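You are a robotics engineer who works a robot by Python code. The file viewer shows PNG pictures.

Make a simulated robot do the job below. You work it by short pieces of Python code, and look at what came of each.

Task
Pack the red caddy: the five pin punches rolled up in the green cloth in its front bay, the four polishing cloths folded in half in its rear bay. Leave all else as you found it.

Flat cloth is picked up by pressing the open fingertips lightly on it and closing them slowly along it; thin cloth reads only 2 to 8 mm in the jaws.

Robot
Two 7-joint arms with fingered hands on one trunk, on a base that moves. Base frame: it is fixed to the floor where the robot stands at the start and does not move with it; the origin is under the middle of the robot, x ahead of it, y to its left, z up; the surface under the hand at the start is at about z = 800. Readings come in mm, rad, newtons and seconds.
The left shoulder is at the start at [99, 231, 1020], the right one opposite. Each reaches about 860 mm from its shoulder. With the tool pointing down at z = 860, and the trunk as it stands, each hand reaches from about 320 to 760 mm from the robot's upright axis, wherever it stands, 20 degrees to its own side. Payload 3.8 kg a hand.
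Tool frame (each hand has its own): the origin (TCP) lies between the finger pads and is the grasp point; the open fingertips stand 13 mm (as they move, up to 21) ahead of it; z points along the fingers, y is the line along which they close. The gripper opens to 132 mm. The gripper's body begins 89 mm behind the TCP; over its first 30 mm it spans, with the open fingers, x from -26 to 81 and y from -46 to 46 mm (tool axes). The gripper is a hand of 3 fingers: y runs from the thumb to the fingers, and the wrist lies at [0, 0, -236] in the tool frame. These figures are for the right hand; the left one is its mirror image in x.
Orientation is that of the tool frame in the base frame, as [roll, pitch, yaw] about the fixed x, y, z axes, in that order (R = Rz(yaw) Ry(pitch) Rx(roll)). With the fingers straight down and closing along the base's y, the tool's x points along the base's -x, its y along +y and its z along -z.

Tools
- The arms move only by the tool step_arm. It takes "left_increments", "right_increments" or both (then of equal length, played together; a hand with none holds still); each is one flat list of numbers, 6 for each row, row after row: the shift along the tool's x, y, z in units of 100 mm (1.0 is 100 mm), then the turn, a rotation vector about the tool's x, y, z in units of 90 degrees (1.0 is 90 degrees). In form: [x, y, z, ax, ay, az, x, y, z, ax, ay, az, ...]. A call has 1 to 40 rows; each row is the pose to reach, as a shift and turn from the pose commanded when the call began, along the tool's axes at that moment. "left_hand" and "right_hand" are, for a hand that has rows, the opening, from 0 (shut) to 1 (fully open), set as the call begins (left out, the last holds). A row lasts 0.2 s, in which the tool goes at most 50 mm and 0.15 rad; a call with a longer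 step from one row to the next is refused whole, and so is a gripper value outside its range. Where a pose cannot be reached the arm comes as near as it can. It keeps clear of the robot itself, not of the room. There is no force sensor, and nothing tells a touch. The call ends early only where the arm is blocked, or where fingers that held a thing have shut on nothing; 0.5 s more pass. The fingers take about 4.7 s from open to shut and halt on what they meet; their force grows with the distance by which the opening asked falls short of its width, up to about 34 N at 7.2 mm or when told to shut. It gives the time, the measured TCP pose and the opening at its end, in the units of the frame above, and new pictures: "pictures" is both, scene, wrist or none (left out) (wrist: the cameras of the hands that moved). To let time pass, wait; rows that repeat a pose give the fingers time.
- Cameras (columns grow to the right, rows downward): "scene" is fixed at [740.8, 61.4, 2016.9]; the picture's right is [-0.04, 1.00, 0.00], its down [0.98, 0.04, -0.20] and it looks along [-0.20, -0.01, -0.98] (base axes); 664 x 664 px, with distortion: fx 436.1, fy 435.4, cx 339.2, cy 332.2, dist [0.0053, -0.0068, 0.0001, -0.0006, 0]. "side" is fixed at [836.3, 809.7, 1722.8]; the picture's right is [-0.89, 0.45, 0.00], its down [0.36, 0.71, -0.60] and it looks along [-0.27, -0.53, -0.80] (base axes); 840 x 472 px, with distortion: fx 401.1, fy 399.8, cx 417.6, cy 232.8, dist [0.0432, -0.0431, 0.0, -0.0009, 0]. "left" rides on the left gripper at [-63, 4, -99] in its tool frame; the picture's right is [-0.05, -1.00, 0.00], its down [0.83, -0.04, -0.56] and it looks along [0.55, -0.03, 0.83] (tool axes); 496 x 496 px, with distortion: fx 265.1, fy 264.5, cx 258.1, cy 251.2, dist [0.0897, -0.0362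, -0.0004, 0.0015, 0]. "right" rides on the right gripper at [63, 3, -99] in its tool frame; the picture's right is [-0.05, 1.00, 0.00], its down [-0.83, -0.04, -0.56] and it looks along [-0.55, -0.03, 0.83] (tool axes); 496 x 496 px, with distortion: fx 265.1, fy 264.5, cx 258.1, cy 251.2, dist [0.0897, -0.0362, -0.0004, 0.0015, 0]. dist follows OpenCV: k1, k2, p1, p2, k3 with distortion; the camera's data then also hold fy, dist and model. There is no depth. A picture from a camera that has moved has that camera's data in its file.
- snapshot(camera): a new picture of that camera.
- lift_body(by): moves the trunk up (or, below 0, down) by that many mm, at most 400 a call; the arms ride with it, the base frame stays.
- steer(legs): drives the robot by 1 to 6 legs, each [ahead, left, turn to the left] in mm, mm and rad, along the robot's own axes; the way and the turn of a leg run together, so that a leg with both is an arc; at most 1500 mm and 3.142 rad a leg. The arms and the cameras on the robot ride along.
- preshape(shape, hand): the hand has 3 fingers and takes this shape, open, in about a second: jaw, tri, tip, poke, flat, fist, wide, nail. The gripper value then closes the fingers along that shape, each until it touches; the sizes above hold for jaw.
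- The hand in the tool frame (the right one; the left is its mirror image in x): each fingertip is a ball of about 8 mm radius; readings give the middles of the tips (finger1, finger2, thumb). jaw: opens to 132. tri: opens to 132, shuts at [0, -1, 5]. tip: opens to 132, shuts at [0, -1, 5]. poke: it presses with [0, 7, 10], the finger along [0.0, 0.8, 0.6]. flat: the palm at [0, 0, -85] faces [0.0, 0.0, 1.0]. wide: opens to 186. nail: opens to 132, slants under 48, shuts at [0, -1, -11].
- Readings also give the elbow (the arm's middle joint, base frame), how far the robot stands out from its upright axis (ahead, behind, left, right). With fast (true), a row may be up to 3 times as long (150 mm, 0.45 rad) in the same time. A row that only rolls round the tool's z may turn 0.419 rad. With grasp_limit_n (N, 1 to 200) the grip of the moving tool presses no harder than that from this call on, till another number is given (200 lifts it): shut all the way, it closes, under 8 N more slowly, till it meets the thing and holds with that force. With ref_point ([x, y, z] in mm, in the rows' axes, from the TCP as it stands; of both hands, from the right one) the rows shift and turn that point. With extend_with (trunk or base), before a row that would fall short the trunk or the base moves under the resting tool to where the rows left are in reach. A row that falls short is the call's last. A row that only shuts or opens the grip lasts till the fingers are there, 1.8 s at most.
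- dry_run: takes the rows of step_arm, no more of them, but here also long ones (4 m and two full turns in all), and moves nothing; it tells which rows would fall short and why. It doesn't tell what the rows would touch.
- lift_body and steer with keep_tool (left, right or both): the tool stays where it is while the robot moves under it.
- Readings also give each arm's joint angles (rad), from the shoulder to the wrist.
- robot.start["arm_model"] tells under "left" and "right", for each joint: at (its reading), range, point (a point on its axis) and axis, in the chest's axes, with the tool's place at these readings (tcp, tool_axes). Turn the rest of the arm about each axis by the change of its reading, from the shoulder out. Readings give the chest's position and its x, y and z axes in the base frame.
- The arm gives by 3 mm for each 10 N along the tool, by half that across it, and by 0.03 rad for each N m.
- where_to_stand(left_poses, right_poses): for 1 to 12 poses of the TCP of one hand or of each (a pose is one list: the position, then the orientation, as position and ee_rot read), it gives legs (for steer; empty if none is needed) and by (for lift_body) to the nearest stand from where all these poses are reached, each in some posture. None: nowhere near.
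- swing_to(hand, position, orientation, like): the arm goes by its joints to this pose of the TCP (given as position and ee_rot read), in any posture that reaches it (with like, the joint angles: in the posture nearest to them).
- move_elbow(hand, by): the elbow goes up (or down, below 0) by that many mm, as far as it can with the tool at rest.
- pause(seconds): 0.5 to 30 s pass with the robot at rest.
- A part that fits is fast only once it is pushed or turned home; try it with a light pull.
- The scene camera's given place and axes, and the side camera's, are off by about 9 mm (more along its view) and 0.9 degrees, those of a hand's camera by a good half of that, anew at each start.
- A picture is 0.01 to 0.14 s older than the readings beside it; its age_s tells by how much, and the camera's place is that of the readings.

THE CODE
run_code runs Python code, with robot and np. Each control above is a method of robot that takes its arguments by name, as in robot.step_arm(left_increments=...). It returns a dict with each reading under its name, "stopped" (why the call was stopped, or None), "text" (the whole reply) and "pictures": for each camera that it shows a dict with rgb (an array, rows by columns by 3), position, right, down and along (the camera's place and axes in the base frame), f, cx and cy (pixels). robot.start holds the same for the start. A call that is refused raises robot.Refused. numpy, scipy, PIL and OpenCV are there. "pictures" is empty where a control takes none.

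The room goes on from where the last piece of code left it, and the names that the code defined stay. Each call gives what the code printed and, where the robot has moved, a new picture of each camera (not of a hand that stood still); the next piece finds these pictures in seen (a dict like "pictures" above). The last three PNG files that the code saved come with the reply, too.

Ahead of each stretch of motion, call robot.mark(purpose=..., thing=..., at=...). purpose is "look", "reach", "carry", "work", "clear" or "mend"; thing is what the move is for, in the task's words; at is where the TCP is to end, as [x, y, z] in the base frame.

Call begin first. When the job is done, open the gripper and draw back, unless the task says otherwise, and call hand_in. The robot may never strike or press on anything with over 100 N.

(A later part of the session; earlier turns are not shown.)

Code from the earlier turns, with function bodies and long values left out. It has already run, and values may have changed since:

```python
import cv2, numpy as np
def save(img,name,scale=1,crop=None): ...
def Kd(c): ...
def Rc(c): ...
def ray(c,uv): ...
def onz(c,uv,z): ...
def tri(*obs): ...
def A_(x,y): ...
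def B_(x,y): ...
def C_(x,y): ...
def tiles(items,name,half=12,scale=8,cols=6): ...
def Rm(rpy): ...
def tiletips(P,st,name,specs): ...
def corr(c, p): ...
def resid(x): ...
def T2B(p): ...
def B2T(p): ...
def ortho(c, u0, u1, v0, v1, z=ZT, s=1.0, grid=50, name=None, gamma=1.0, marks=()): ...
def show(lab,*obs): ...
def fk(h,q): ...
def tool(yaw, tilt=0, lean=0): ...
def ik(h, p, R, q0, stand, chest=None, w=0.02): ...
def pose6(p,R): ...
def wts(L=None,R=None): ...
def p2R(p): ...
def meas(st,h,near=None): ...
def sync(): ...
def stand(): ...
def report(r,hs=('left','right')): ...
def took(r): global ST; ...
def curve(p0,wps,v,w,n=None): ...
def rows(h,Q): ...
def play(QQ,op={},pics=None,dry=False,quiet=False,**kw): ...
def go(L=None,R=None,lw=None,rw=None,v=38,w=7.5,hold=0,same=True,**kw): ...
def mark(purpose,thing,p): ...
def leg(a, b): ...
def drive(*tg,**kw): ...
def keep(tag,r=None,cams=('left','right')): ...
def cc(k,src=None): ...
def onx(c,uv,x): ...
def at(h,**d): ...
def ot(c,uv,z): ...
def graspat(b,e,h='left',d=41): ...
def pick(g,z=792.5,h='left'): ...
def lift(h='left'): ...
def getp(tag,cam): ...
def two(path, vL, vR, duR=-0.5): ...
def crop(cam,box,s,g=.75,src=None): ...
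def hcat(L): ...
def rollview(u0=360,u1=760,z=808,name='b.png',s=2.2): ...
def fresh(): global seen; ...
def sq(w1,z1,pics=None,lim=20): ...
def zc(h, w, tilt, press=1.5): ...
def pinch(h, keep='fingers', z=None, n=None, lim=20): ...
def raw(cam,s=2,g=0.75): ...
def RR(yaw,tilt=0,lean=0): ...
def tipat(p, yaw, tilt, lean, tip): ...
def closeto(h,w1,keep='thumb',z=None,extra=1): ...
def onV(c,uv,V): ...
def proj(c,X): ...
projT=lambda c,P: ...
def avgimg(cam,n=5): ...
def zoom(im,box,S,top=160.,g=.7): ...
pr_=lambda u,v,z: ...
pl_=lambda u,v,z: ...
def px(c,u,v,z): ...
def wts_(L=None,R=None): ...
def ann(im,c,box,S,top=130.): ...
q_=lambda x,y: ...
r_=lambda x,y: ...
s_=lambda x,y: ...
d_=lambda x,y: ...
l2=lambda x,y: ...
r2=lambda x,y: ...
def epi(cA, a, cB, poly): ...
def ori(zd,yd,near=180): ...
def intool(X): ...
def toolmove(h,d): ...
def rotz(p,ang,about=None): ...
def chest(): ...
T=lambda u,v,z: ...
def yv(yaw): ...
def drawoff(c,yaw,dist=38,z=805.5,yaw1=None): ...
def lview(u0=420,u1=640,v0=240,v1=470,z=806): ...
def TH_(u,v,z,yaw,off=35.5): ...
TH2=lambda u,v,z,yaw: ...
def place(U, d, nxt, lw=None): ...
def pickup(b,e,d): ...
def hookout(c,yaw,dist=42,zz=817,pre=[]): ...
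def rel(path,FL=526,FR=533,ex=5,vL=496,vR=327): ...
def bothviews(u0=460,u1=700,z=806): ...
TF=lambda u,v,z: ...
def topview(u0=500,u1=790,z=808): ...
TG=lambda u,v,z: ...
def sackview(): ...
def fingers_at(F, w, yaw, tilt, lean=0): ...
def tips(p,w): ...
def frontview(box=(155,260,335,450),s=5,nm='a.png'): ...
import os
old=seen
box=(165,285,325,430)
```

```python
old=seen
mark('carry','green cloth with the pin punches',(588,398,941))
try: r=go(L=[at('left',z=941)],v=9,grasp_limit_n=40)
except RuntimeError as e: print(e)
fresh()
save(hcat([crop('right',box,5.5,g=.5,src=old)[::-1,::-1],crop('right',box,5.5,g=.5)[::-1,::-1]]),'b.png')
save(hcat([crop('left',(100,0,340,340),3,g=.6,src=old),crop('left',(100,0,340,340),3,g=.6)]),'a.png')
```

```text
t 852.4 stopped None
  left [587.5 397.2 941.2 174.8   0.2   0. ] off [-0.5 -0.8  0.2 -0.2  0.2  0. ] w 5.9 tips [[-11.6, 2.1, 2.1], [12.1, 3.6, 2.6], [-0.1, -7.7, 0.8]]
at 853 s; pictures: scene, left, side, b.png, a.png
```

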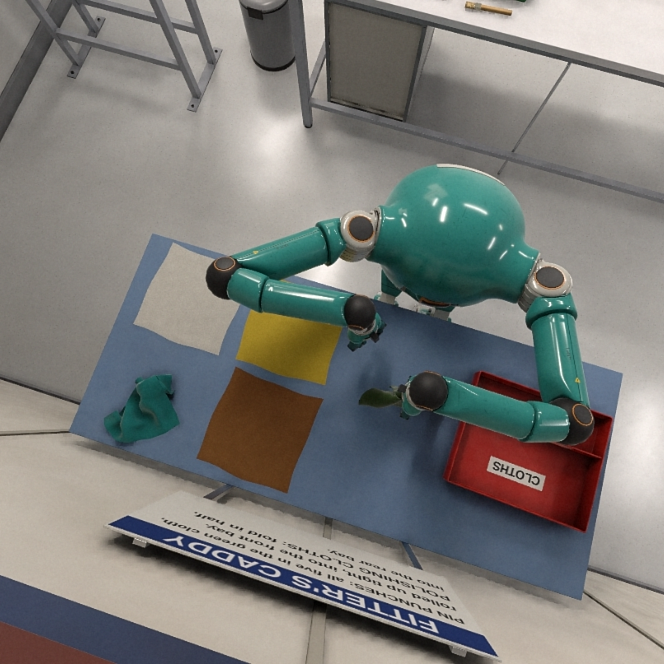

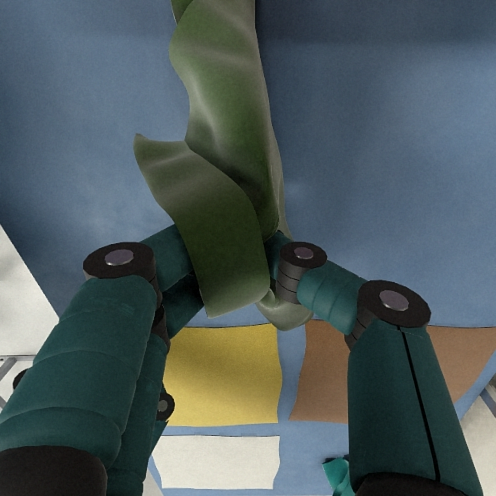

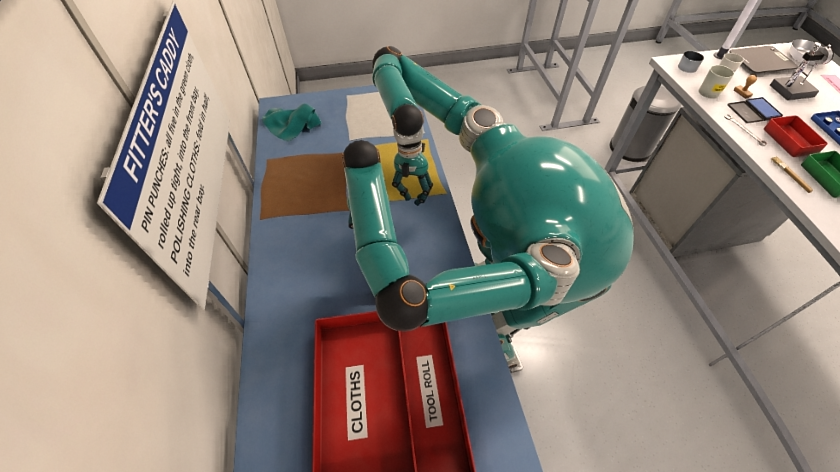

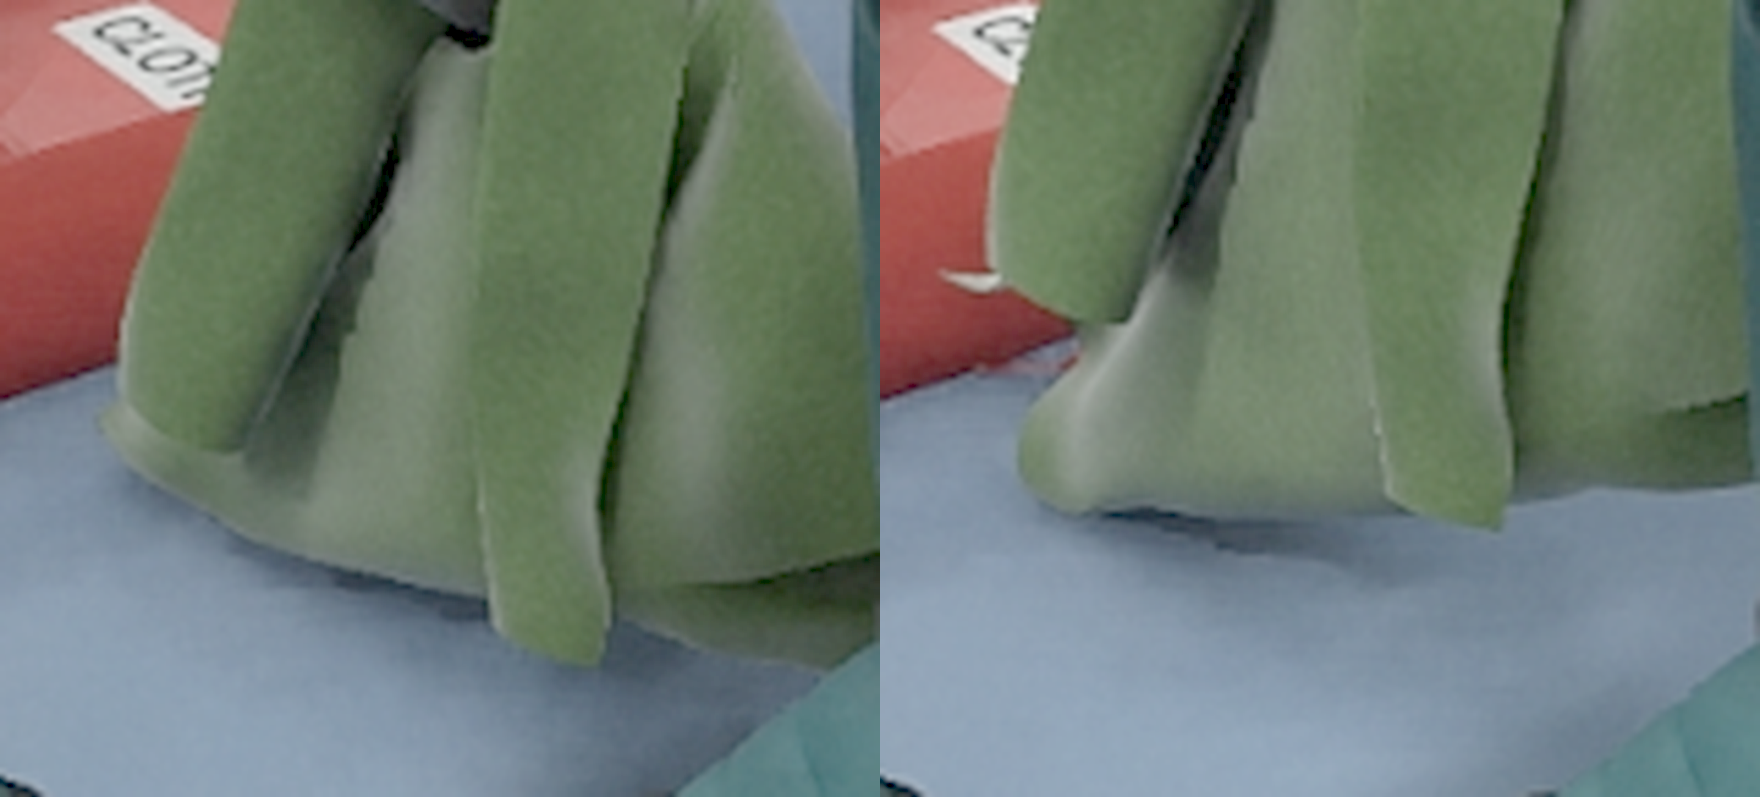

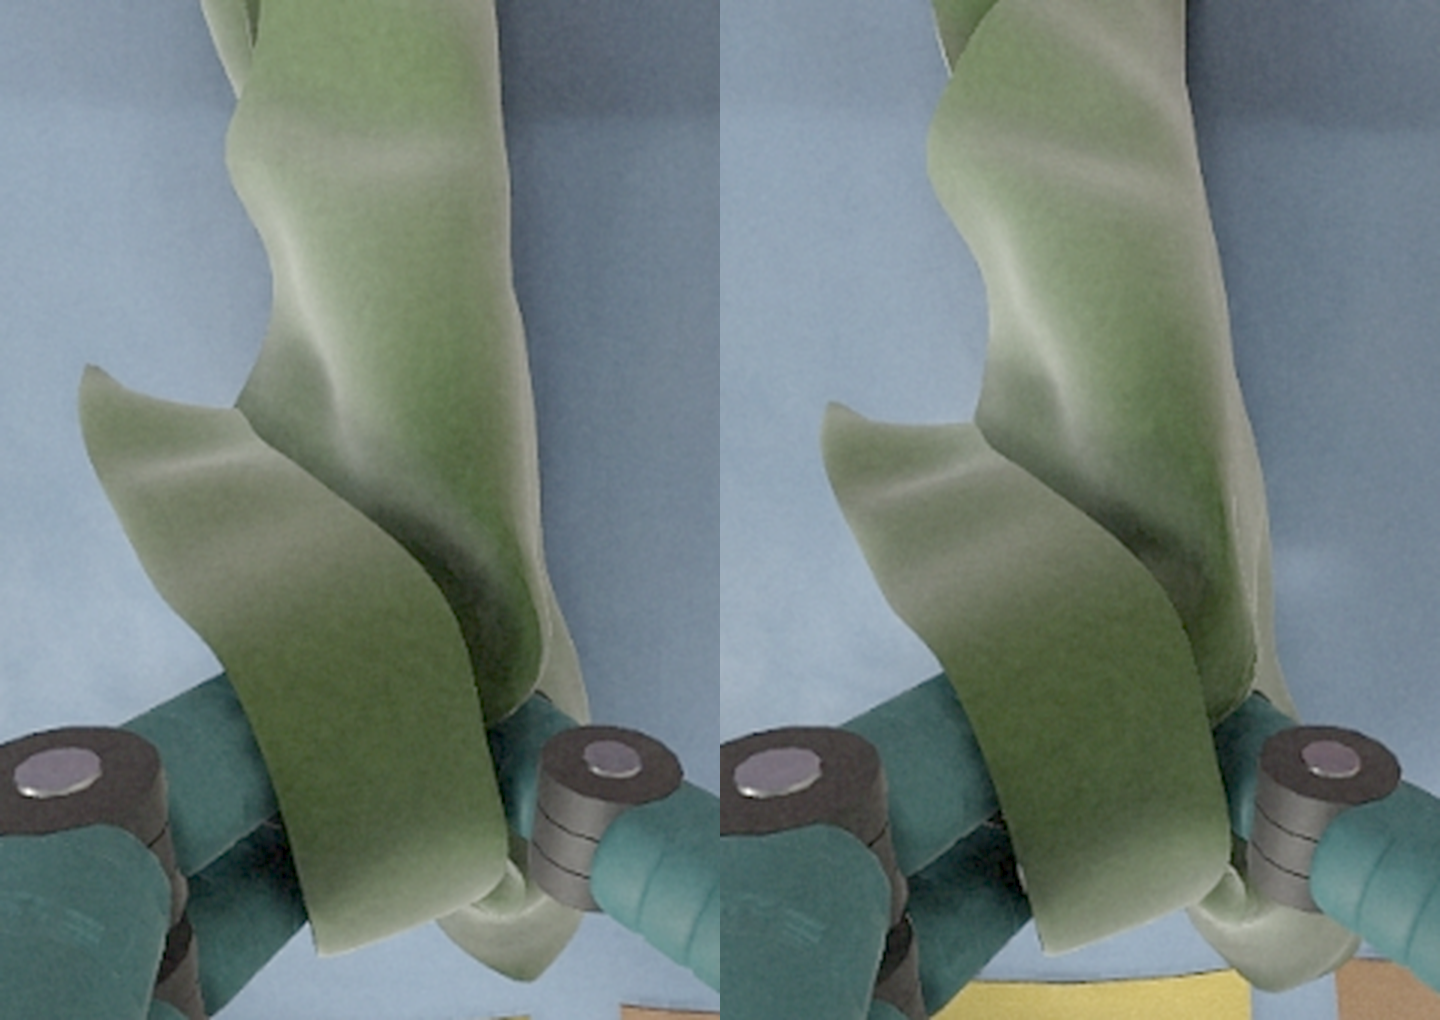

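```python
fresh()
save(hcat([crop('right',(255,310,330,390),11,g=.55)[::-1,::-1],crop('right',(130,240,340,440),4.4,g=.5)[::-1,::-1]]),'b.png')
save(hcat([crop('scene',(345,360,465,450),8,g=.55),crop('side',(335,200,415,330),5.5,g=.55)]),'a.png')
```

```text
at 853 s; pictures: b.png, a.png
```

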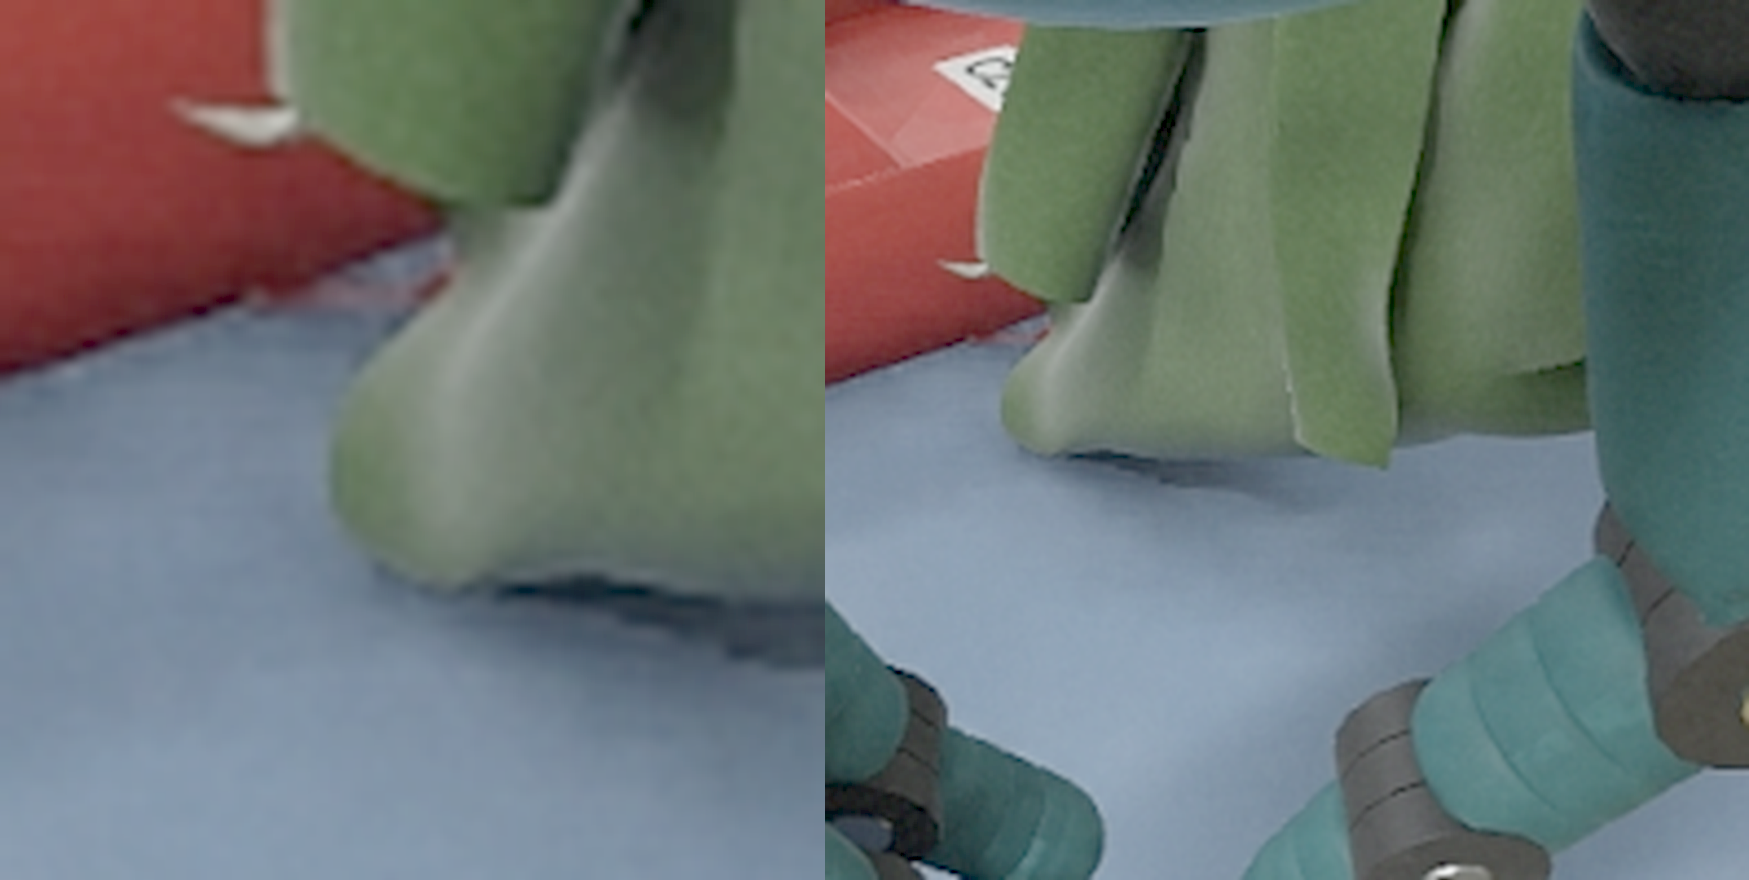

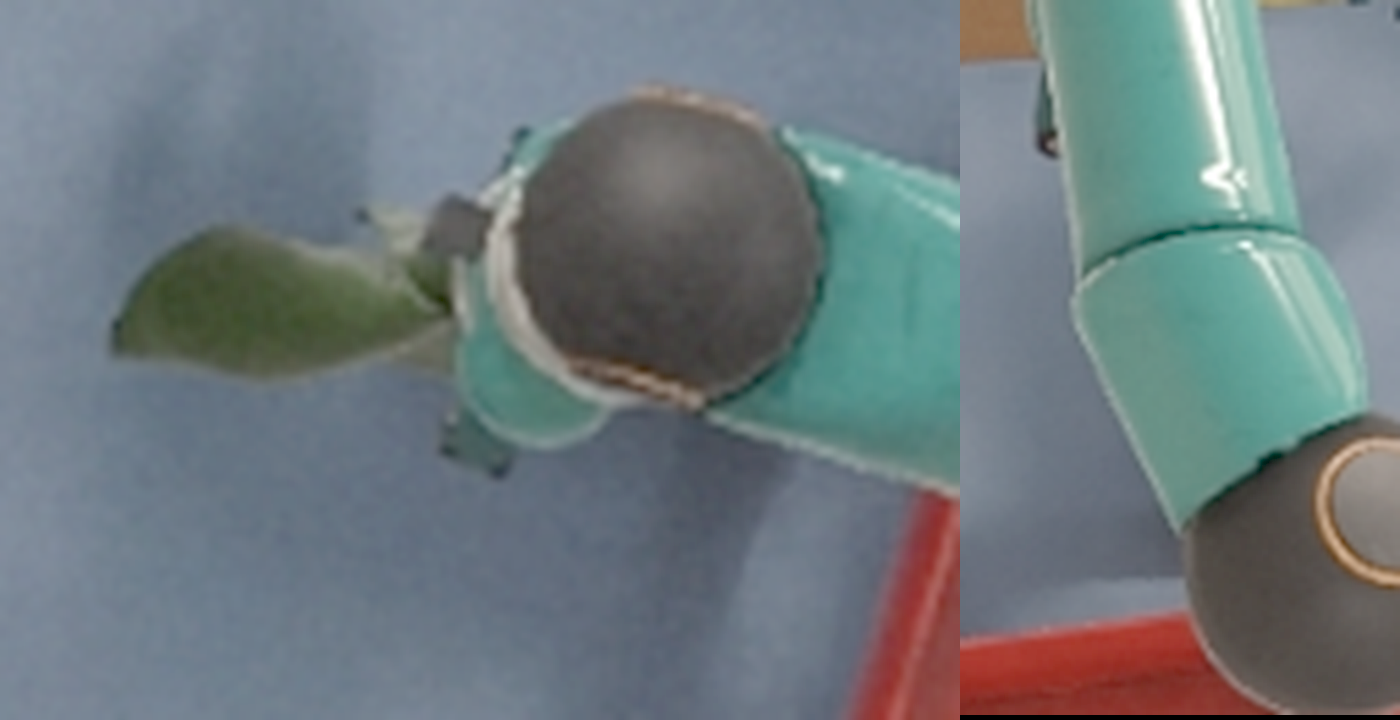

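```python
c=cc('right')
def hit(c,uv,z): return np.round(ot(c,uv,z),0)
for nm,uv in [('bulge low',(330-440/11,390-590/11)),('bulge left',(330-330/11,390-460/11)),('pin tip',(330-245/11,390-300/11)),('pin root',(330-430/11,390-290/11)),('corner',(330-175/11,390-105/11)),('bottom mid',(340-(1290-825)/4.4,440-455/4.4)),('bottom right',(340-(1585-825)/4.4,440-432/4.4))]:
    print(nm,[tuple(hit(c,uv,z)) for z in (799,810,830,850)])
s=cc('scene'); print('butt corner',[tuple(hit(s,(345+115/8,360+345/8),z)) for z in (830,860,890)])
l=cc('left'); print('butt corner left cam',[tuple(hit(l,(100+(1310-720)/3,985/3),z)) for z in (830,860,890)])
c2=dict(c); c2['rgb']=avgimg('right',5).astype(np.uint8)
o=ortho(c2,500,680,400,600,z=800,s=5,grid=10,gamma=.55)
save(o,'a.png')
```

```text
bulge low [(np.float64(557.0), np.float64(485.0), np.float64(799.0)), (np.float64(550.0), np.float64(468.0), np.float64(810.0)), (np.float64(537.0), np.float64(437.0), np.float64(830.0)), (np.float64(525.0), np.float64(406.0), np.float64(850.0))]
bulge left [(np.float64(560.0), np.float64(519.0), np.float64(799.0)), (np.float64(553.0), np.float64(500.0), np.float64(810.0)), (np.float64(540.0), np.float64(466.0), np.float64(830.0)), (np.float64(527.0), np.float64(431.0), np.float64(850.0))]
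pin tip [(np.float64(570.0), np.float64(562.0), np.float64(799.0)), (np.float64(562.0), np.float64(541.0), np.float64(810.0)), (np.float64(548.0), np.float64(502.0), np.float64(830.0)), (np.float64(534.0), np.float64(463.0), np.float64(850.0))]
pin root [(np.float64(590.0), np.float64(548.0), np.float64(799.0)), (np.float64(581.0), np.float64(528.0), np.float64(810.0)), (np.float64(565.0), np.float64(490.0), np.float64(830.0)), (np.float64(549.0), np.float64(453.0), np.float64(850.0))]
corner [(np.float64(587.0), np.float64(621.0), np.float64(799.0)), (np.float64(578.0), np.float64(596.0), np.float64(810.0)), (np.float64(562.0), np.float64(551.0), np.float64(830.0)), (np.float64(546.0), np.float64(506.0), np.float64(850.0))]
bottom mid [(np.float64(613.0), np.float64(439.0), np.float64(799.0)), (np.float64(602.0), np.float64(425.0), np.float64(810.0)), (np.float64(584.0), np.float64(399.0), np.float64(830.0)), (np.float64(565.0), np.float64(373.0), np.float64(850.0))]
bottom right [(np.float64(682.0), np.float64(395.0), np.float64(799.0)), (np.float64(667.0), np.float64(383.0), np.float64(810.0)), (np.float64(641.0), np.float64(362.0), np.float64(830.0)), (np.float64(615.0), np.float64(341.0), np.float64(850.0))]
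butt corner [(np.float64(638.0), np.float64(292.0), np.float64(830.0)), (np.float64(639.0), np.float64(291.0), np.float64(860.0)), (np.float64(641.0), np.float64(290.0), np.float64(890.0))]
butt corner left cam [(np.float64(628.0), np.float64(211.0), np.float64(830.0)), (np.float64(623.0), np.float64(247.0), np.float64(860.0)), (np.float64(618.0), np.float64(283.0), np.float64(890.0))]
at 853 s; pictures: a.png
```

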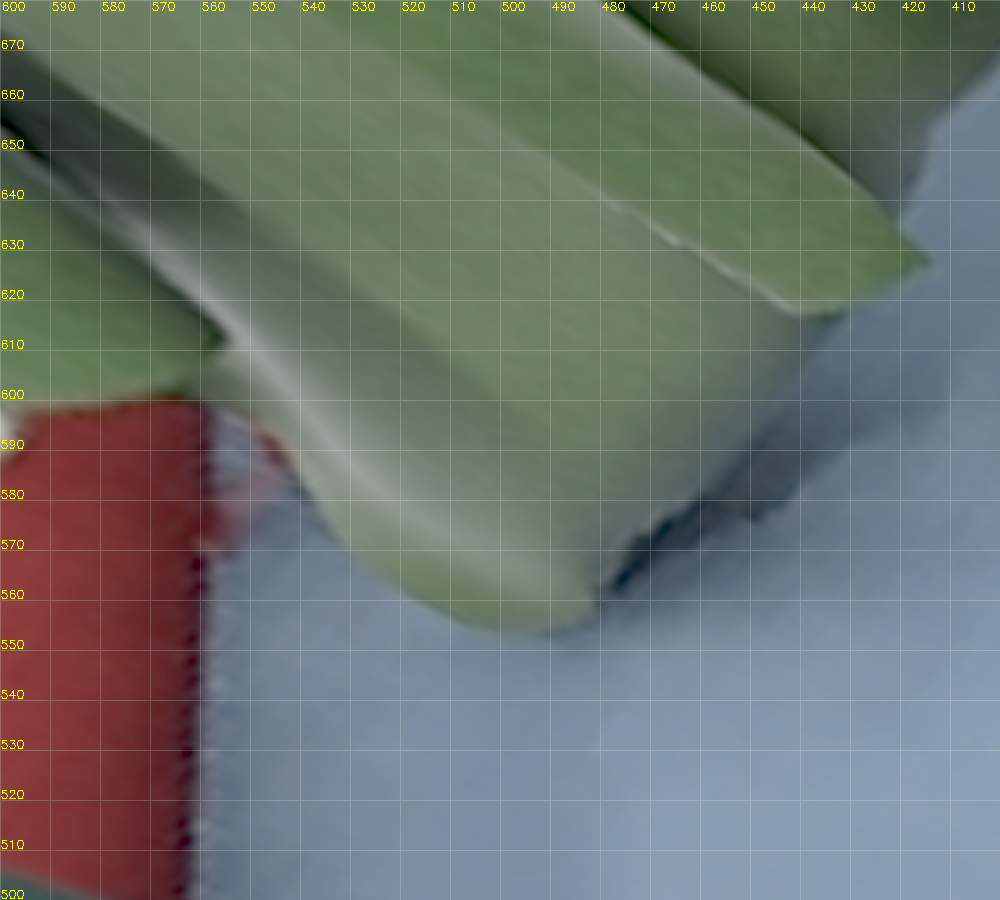

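```python
mark('mend','green cloth with the pin punches',(560,402,890))
try: r=go(L=[at('left',u=566,v=401,z=922,yaw=172),at('left',u=560,v=402,z=890,yaw=172)],v=10,grasp_limit_n=30)
except RuntimeError as e: print(e)
fresh()
save(hcat([crop('left',(60,0,440,440),2,g=.65),crop('right',(155,250,365,440),4.6,g=.5)[::-1,::-1]]),'a.png')
out=[]
for k in('scene','side'):
    c=dict(cc(k)); c['rgb']=avgimg(k,3).astype(np.uint8); out.append(ortho(c,460,700,260,600,z=805,s=2.7,grid=20,gamma=.6))
save(hcat(out),'b.png')
```

```text
t 855.4 stopped None
  left [559.9 401.3 890.8 172.3   0.   -0.1] off [-0.1 -0.7  0.8  0.3  0.  -0.1] w 5.0 tips [[-11.6, 2.1, 2.1], [12.1, 3.6, 2.6], [-0.1, -7.7, 0.8]]
at 855 s; pictures: scene, left, side, a.png, b.png
```

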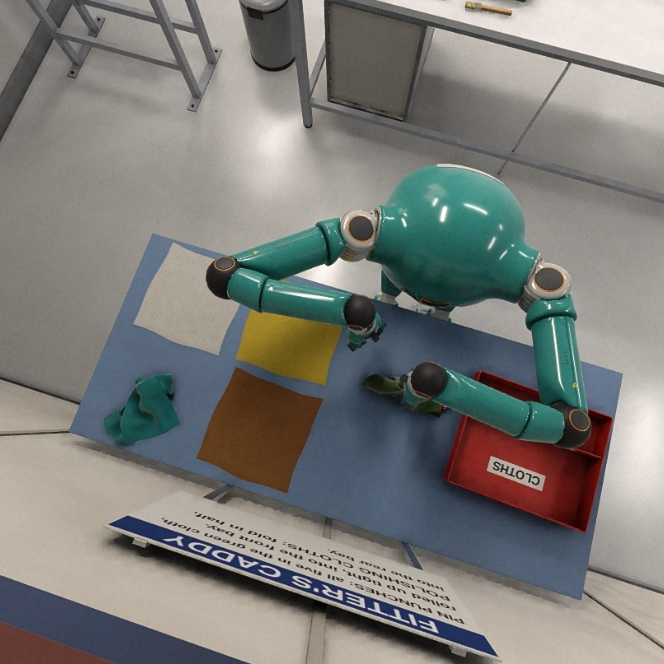

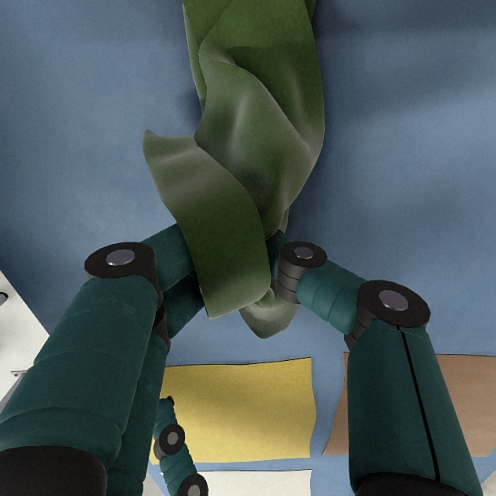

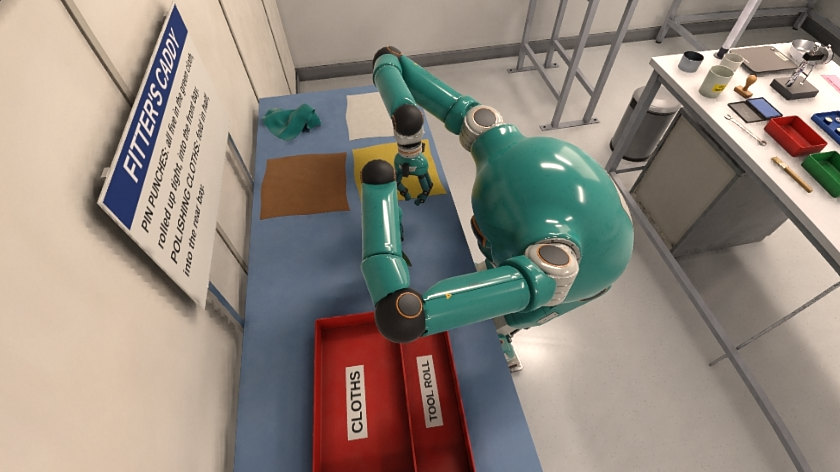

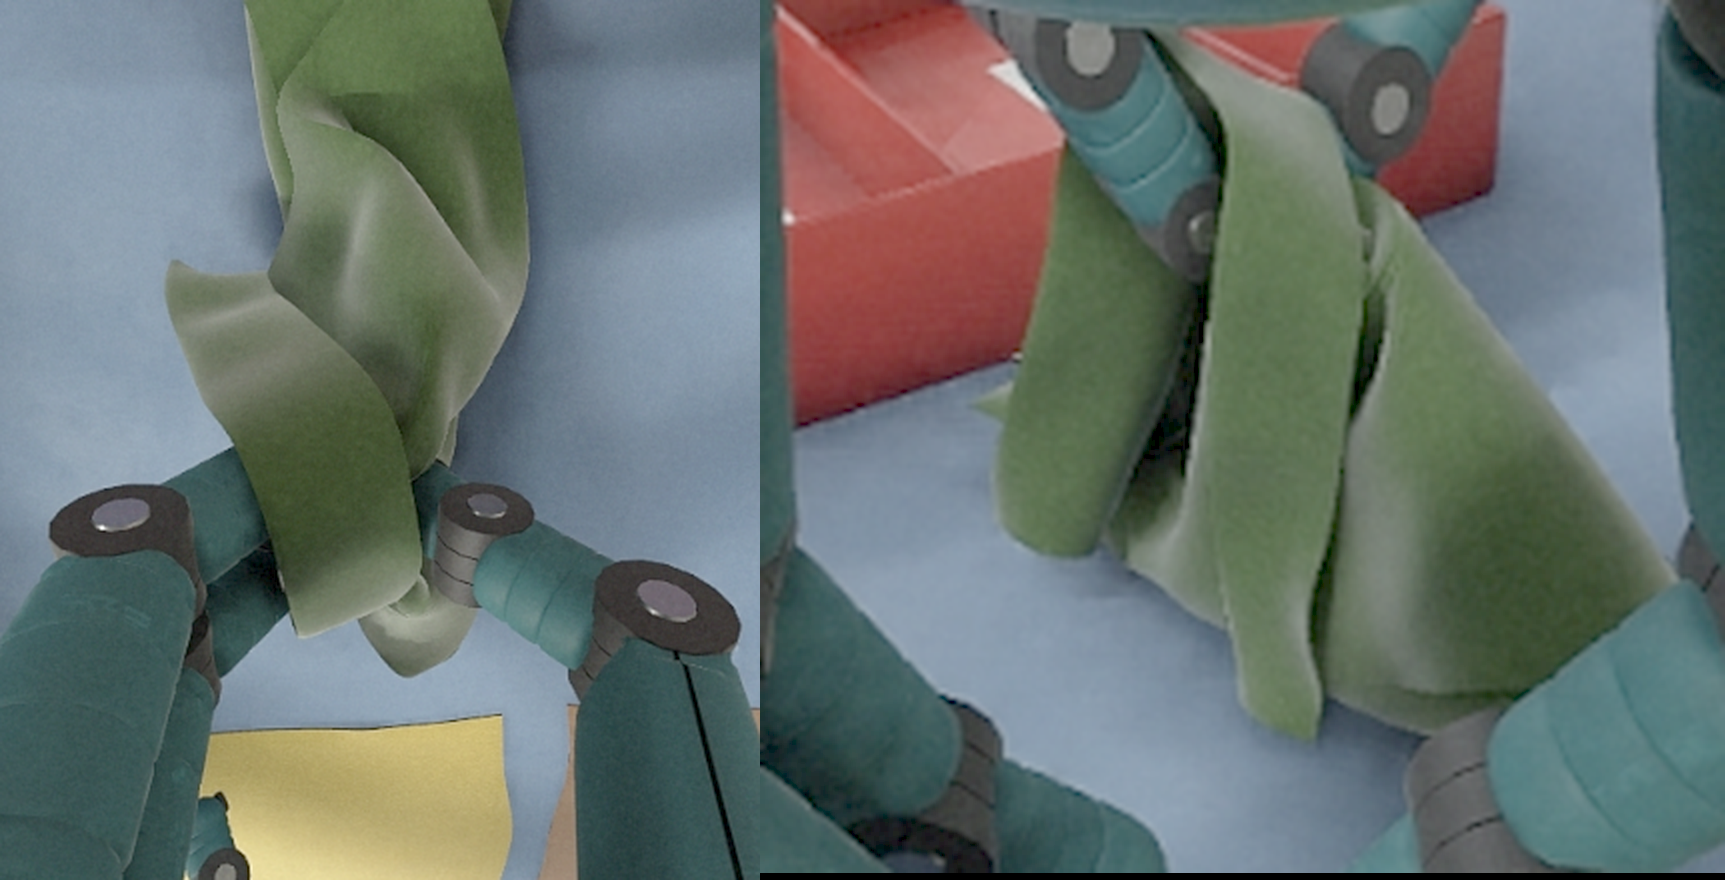

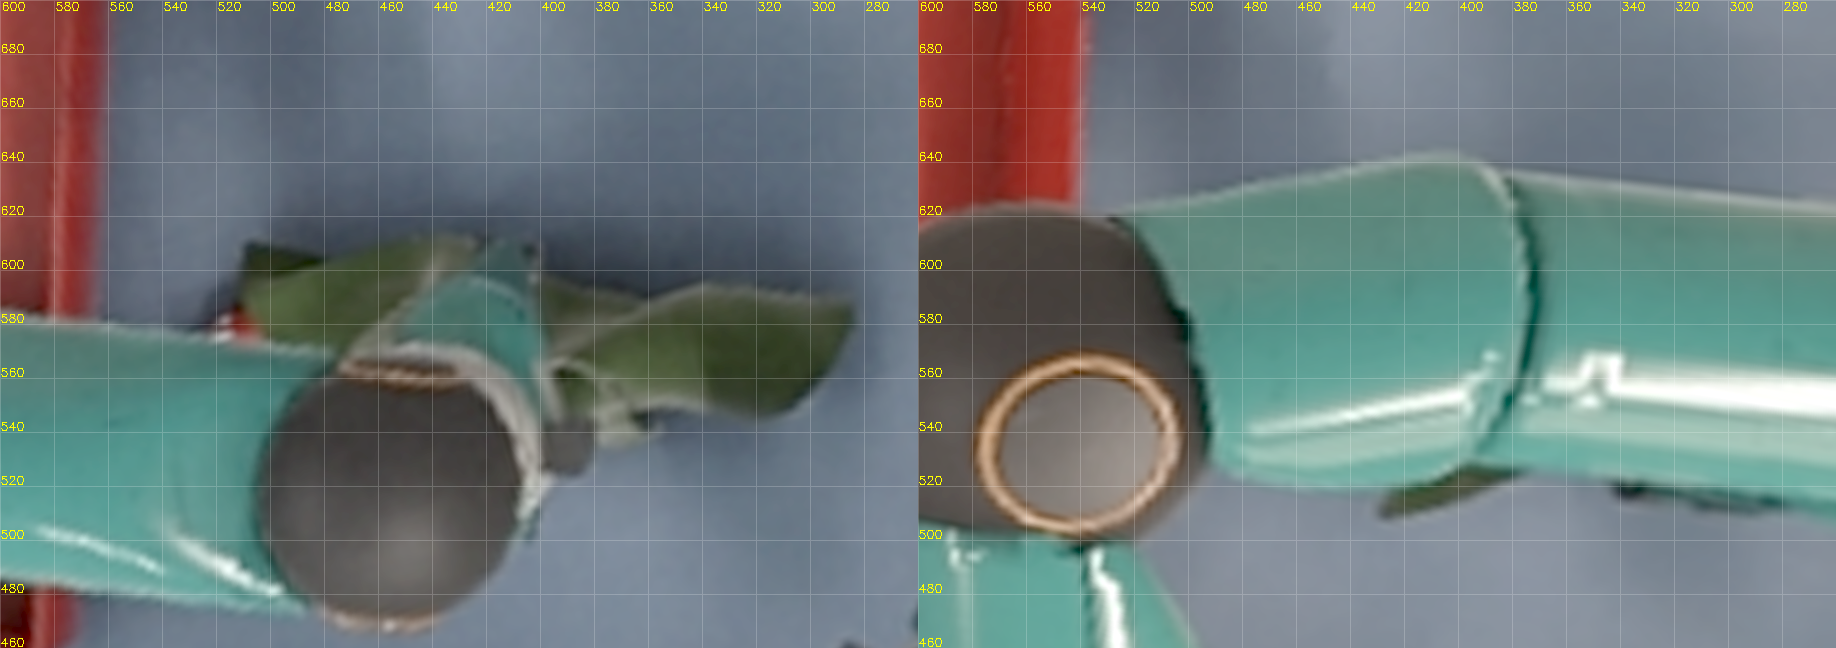

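```python
mark('mend','green cloth',(512,402,822))
Lw=[(540,402,866,175,4,0),(518,402,836,177,9,0),(510,402,823,178,10,0)]
Rw=[(500,225,905,170,0,3)]
go(L=Lw,R=Rw,v=16)
fresh()
save(hcat([crop('left',(60,0,440,440),2,g=.65),crop('right',(120,200,400,440),3.6,g=.5)[::-1,::-1]]),'a.png')
```

```text
t 857.5 stopped None
  left [510.1 401.6 823.5 177.9  10.    0.2] off [ 0.1 -0.4  0.5 -0.1  0.   0.2] w 5.0 tips [[-11.6, 2.1, 2.1], [12.1, 3.6, 2.6], [-0.1, -7.7, 0.8]]
  right [500.3 224.8 905.1 169.7  -0.2   3.2] off [ 0.3 -0.2  0.1 -0.3 -0.2  0.2] w 15.8 tips [[11.6, 15.5, 5.4], [-12.0, 14.5, 5.2], [0.3, -15.1, 3.7]]
at 859 s; pictures: scene, right, left, side, a.png
```

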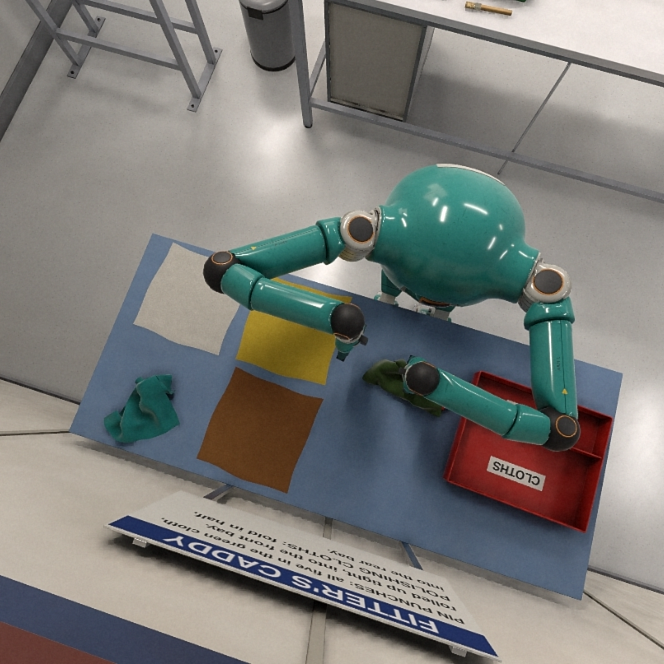

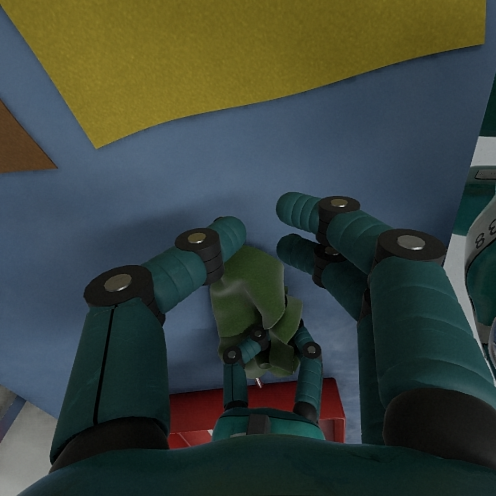

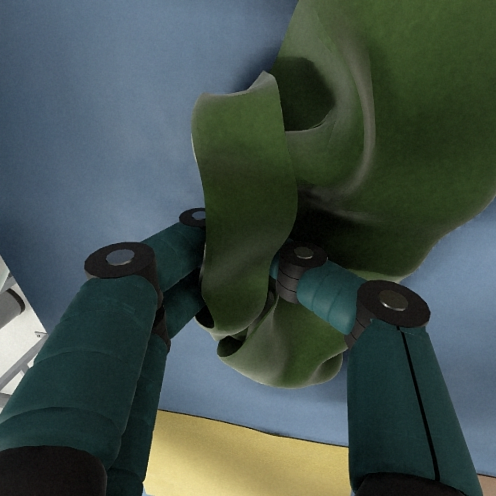

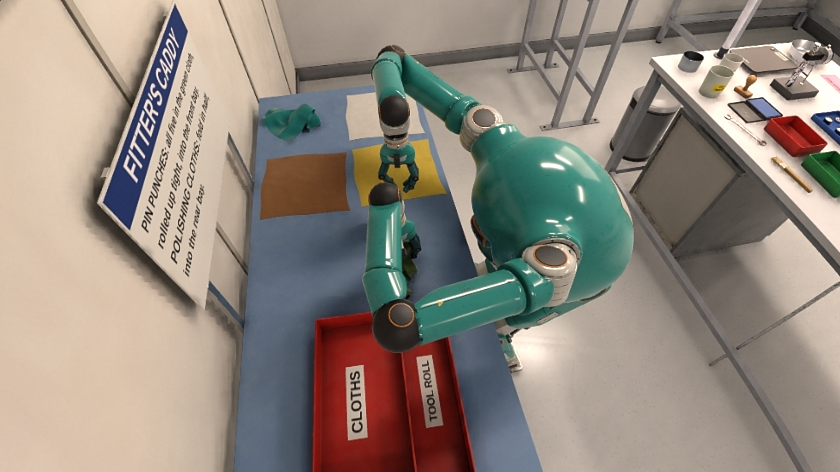

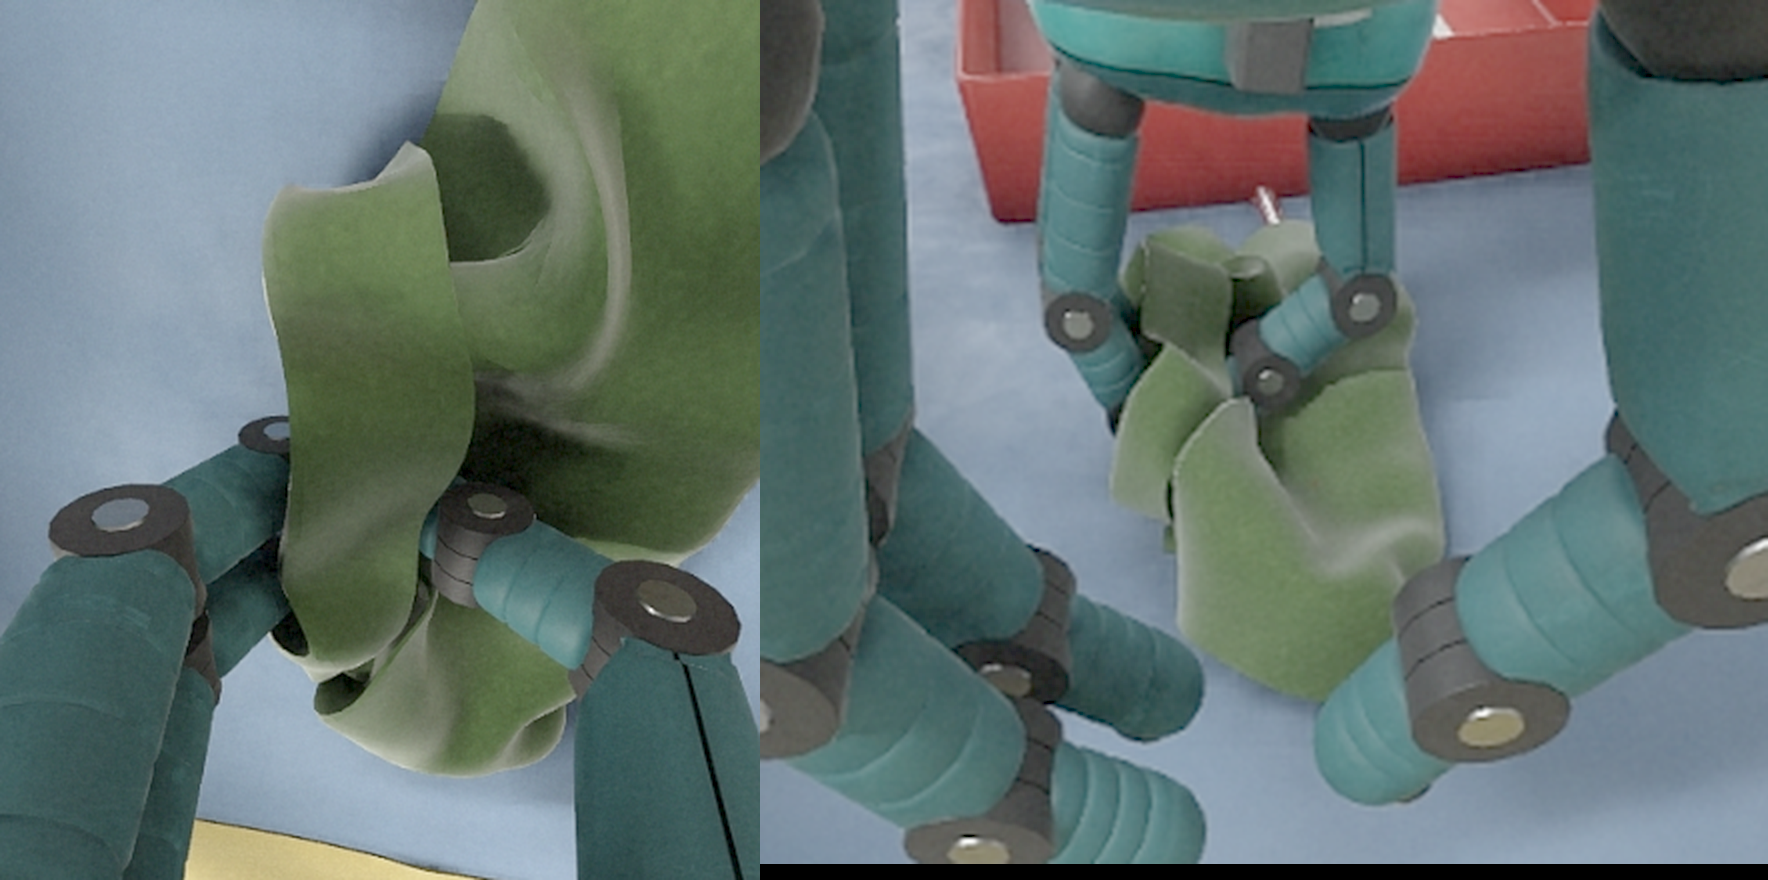

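```python
mark('clear','green cloth',(500,470,925))
play({'left':np.array([at('left')]*2)},{'left':30},quiet=True)
go(L=[at('left',du=-8,dz=4),at('left',du=-22,dz=30,tilt=6),(500,470,925,178,0,0)],v=18)
fresh()
save(hcat([ortho(cc('left'),440,640,260,580,z=808,s=2.9,grid=20,gamma=.6),ortho(cc('right'),440,640,260,580,z=808,s=2.9,grid=20,gamma=.6)]),'a.png')
out=[]
for k in('scene','side'):
    c=dict(cc(k)); c['rgb']=avgimg(k,3).astype(np.uint8); out.append(ortho(c,440,640,260,580,z=808,s=2.9,grid=20,gamma=.6))
save(hcat(out),'b.png')
```

```text
t 862.6 stopped None
  left [499.8 470.2 925.  177.9   0.2   0. ] off [-0.2  0.2  0.  -0.1  0.2  0. ] w 30.4 tips [[-12.4, 22.0, 5.2], [11.5, 23.7, 4.1], [-0.2, -24.1, 3.7]]
at 863 s; pictures: scene, left, side, a.png, b.png
```

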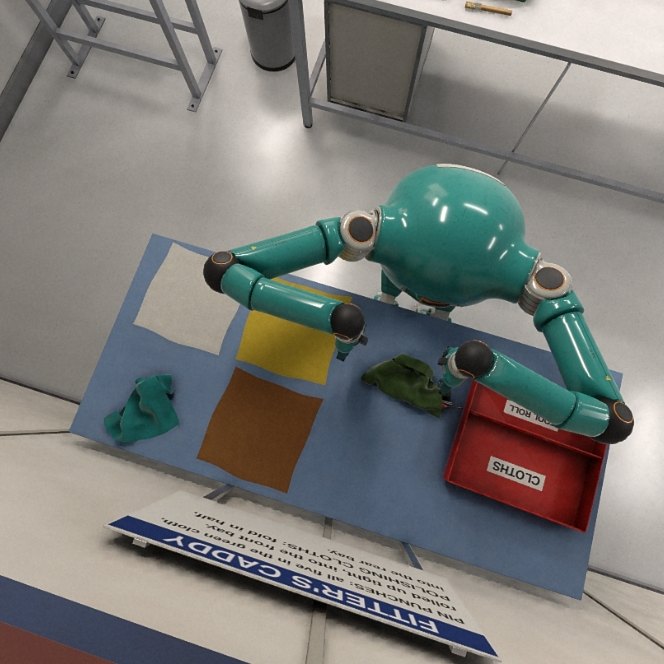

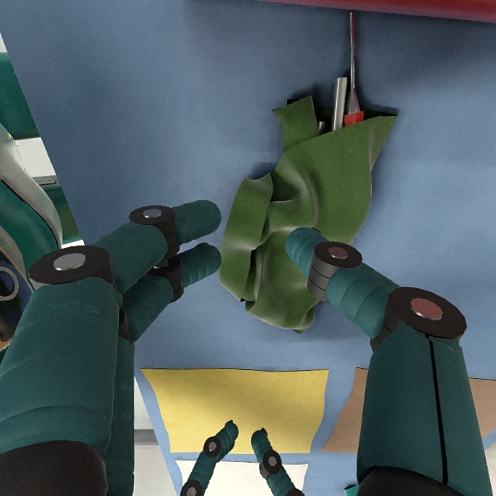

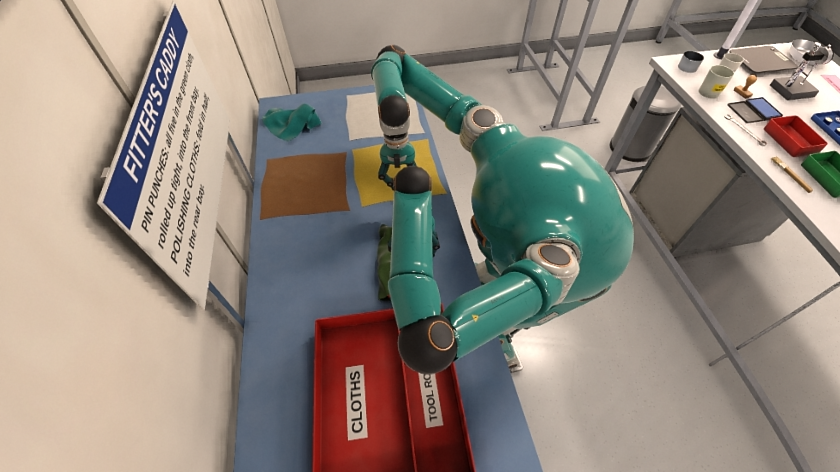

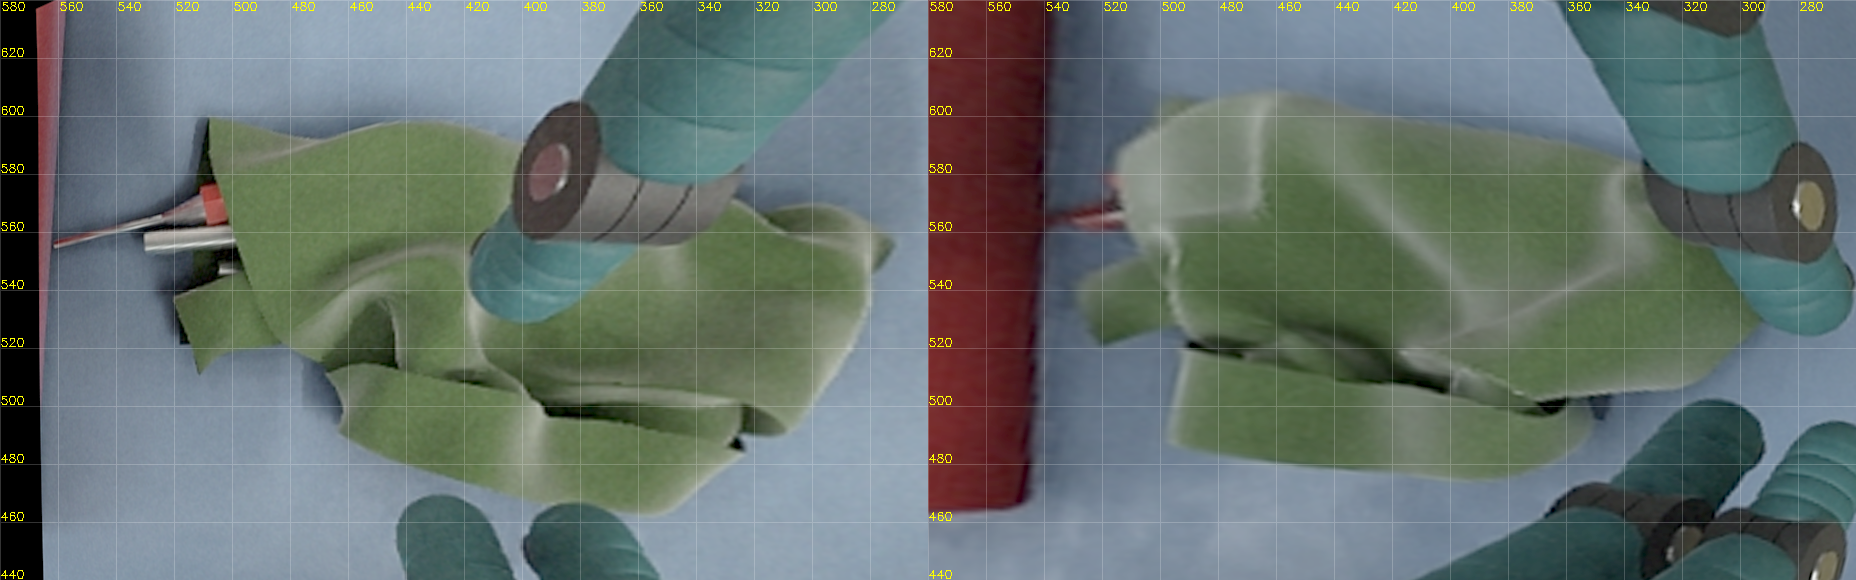

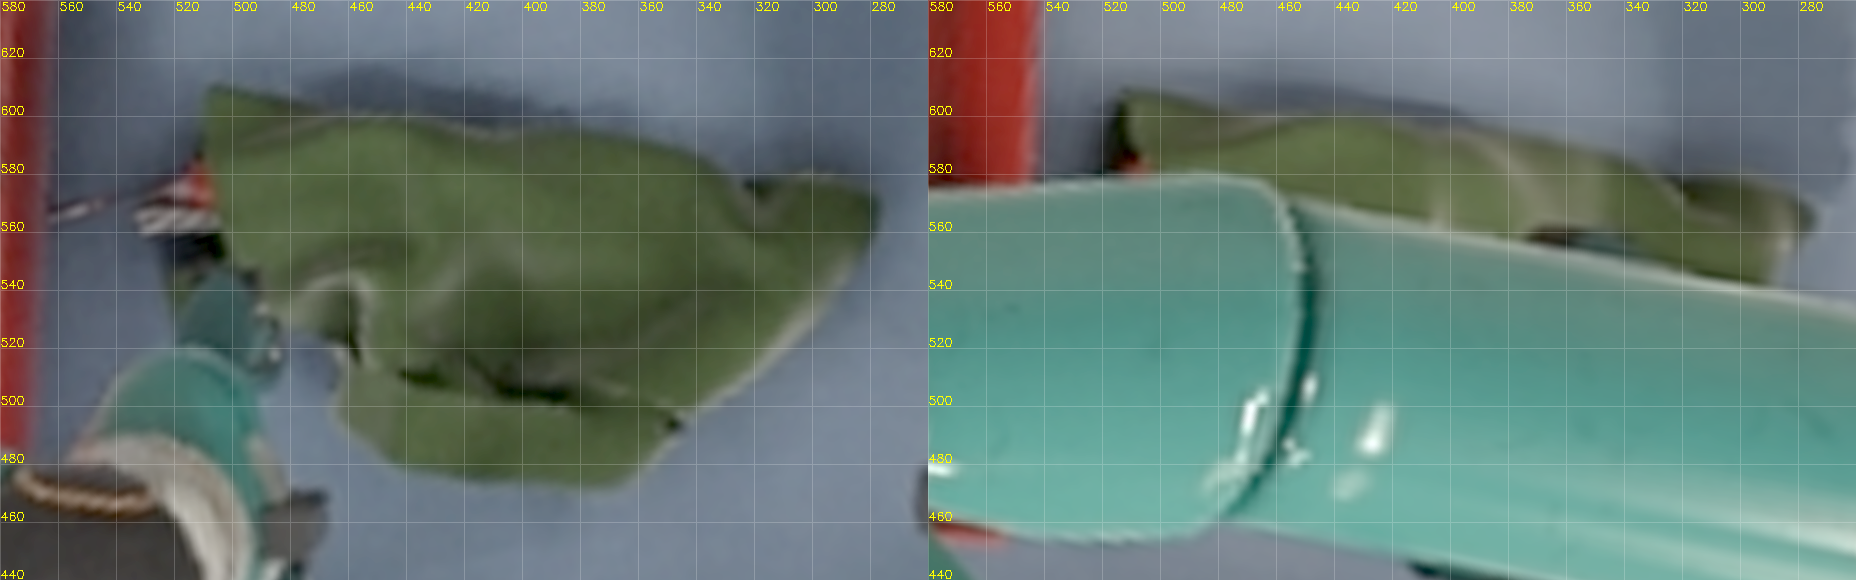

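```python
cl=dict(cc('left')); cl['rgb']=avgimg('left',4).astype(np.uint8)
cr=dict(cc('right')); cr['rgb']=avgimg('right',4).astype(np.uint8)
S={'left':cl,'right':cr}
save(hcat([crop('left',(205,60,405,340),3.8,g=.55,src=S),crop('right',(210,290,320,400),9,g=.5,src=S)[::-1,::-1]]),'a.png')
```

```text
at 863 s; pictures: a.png
```

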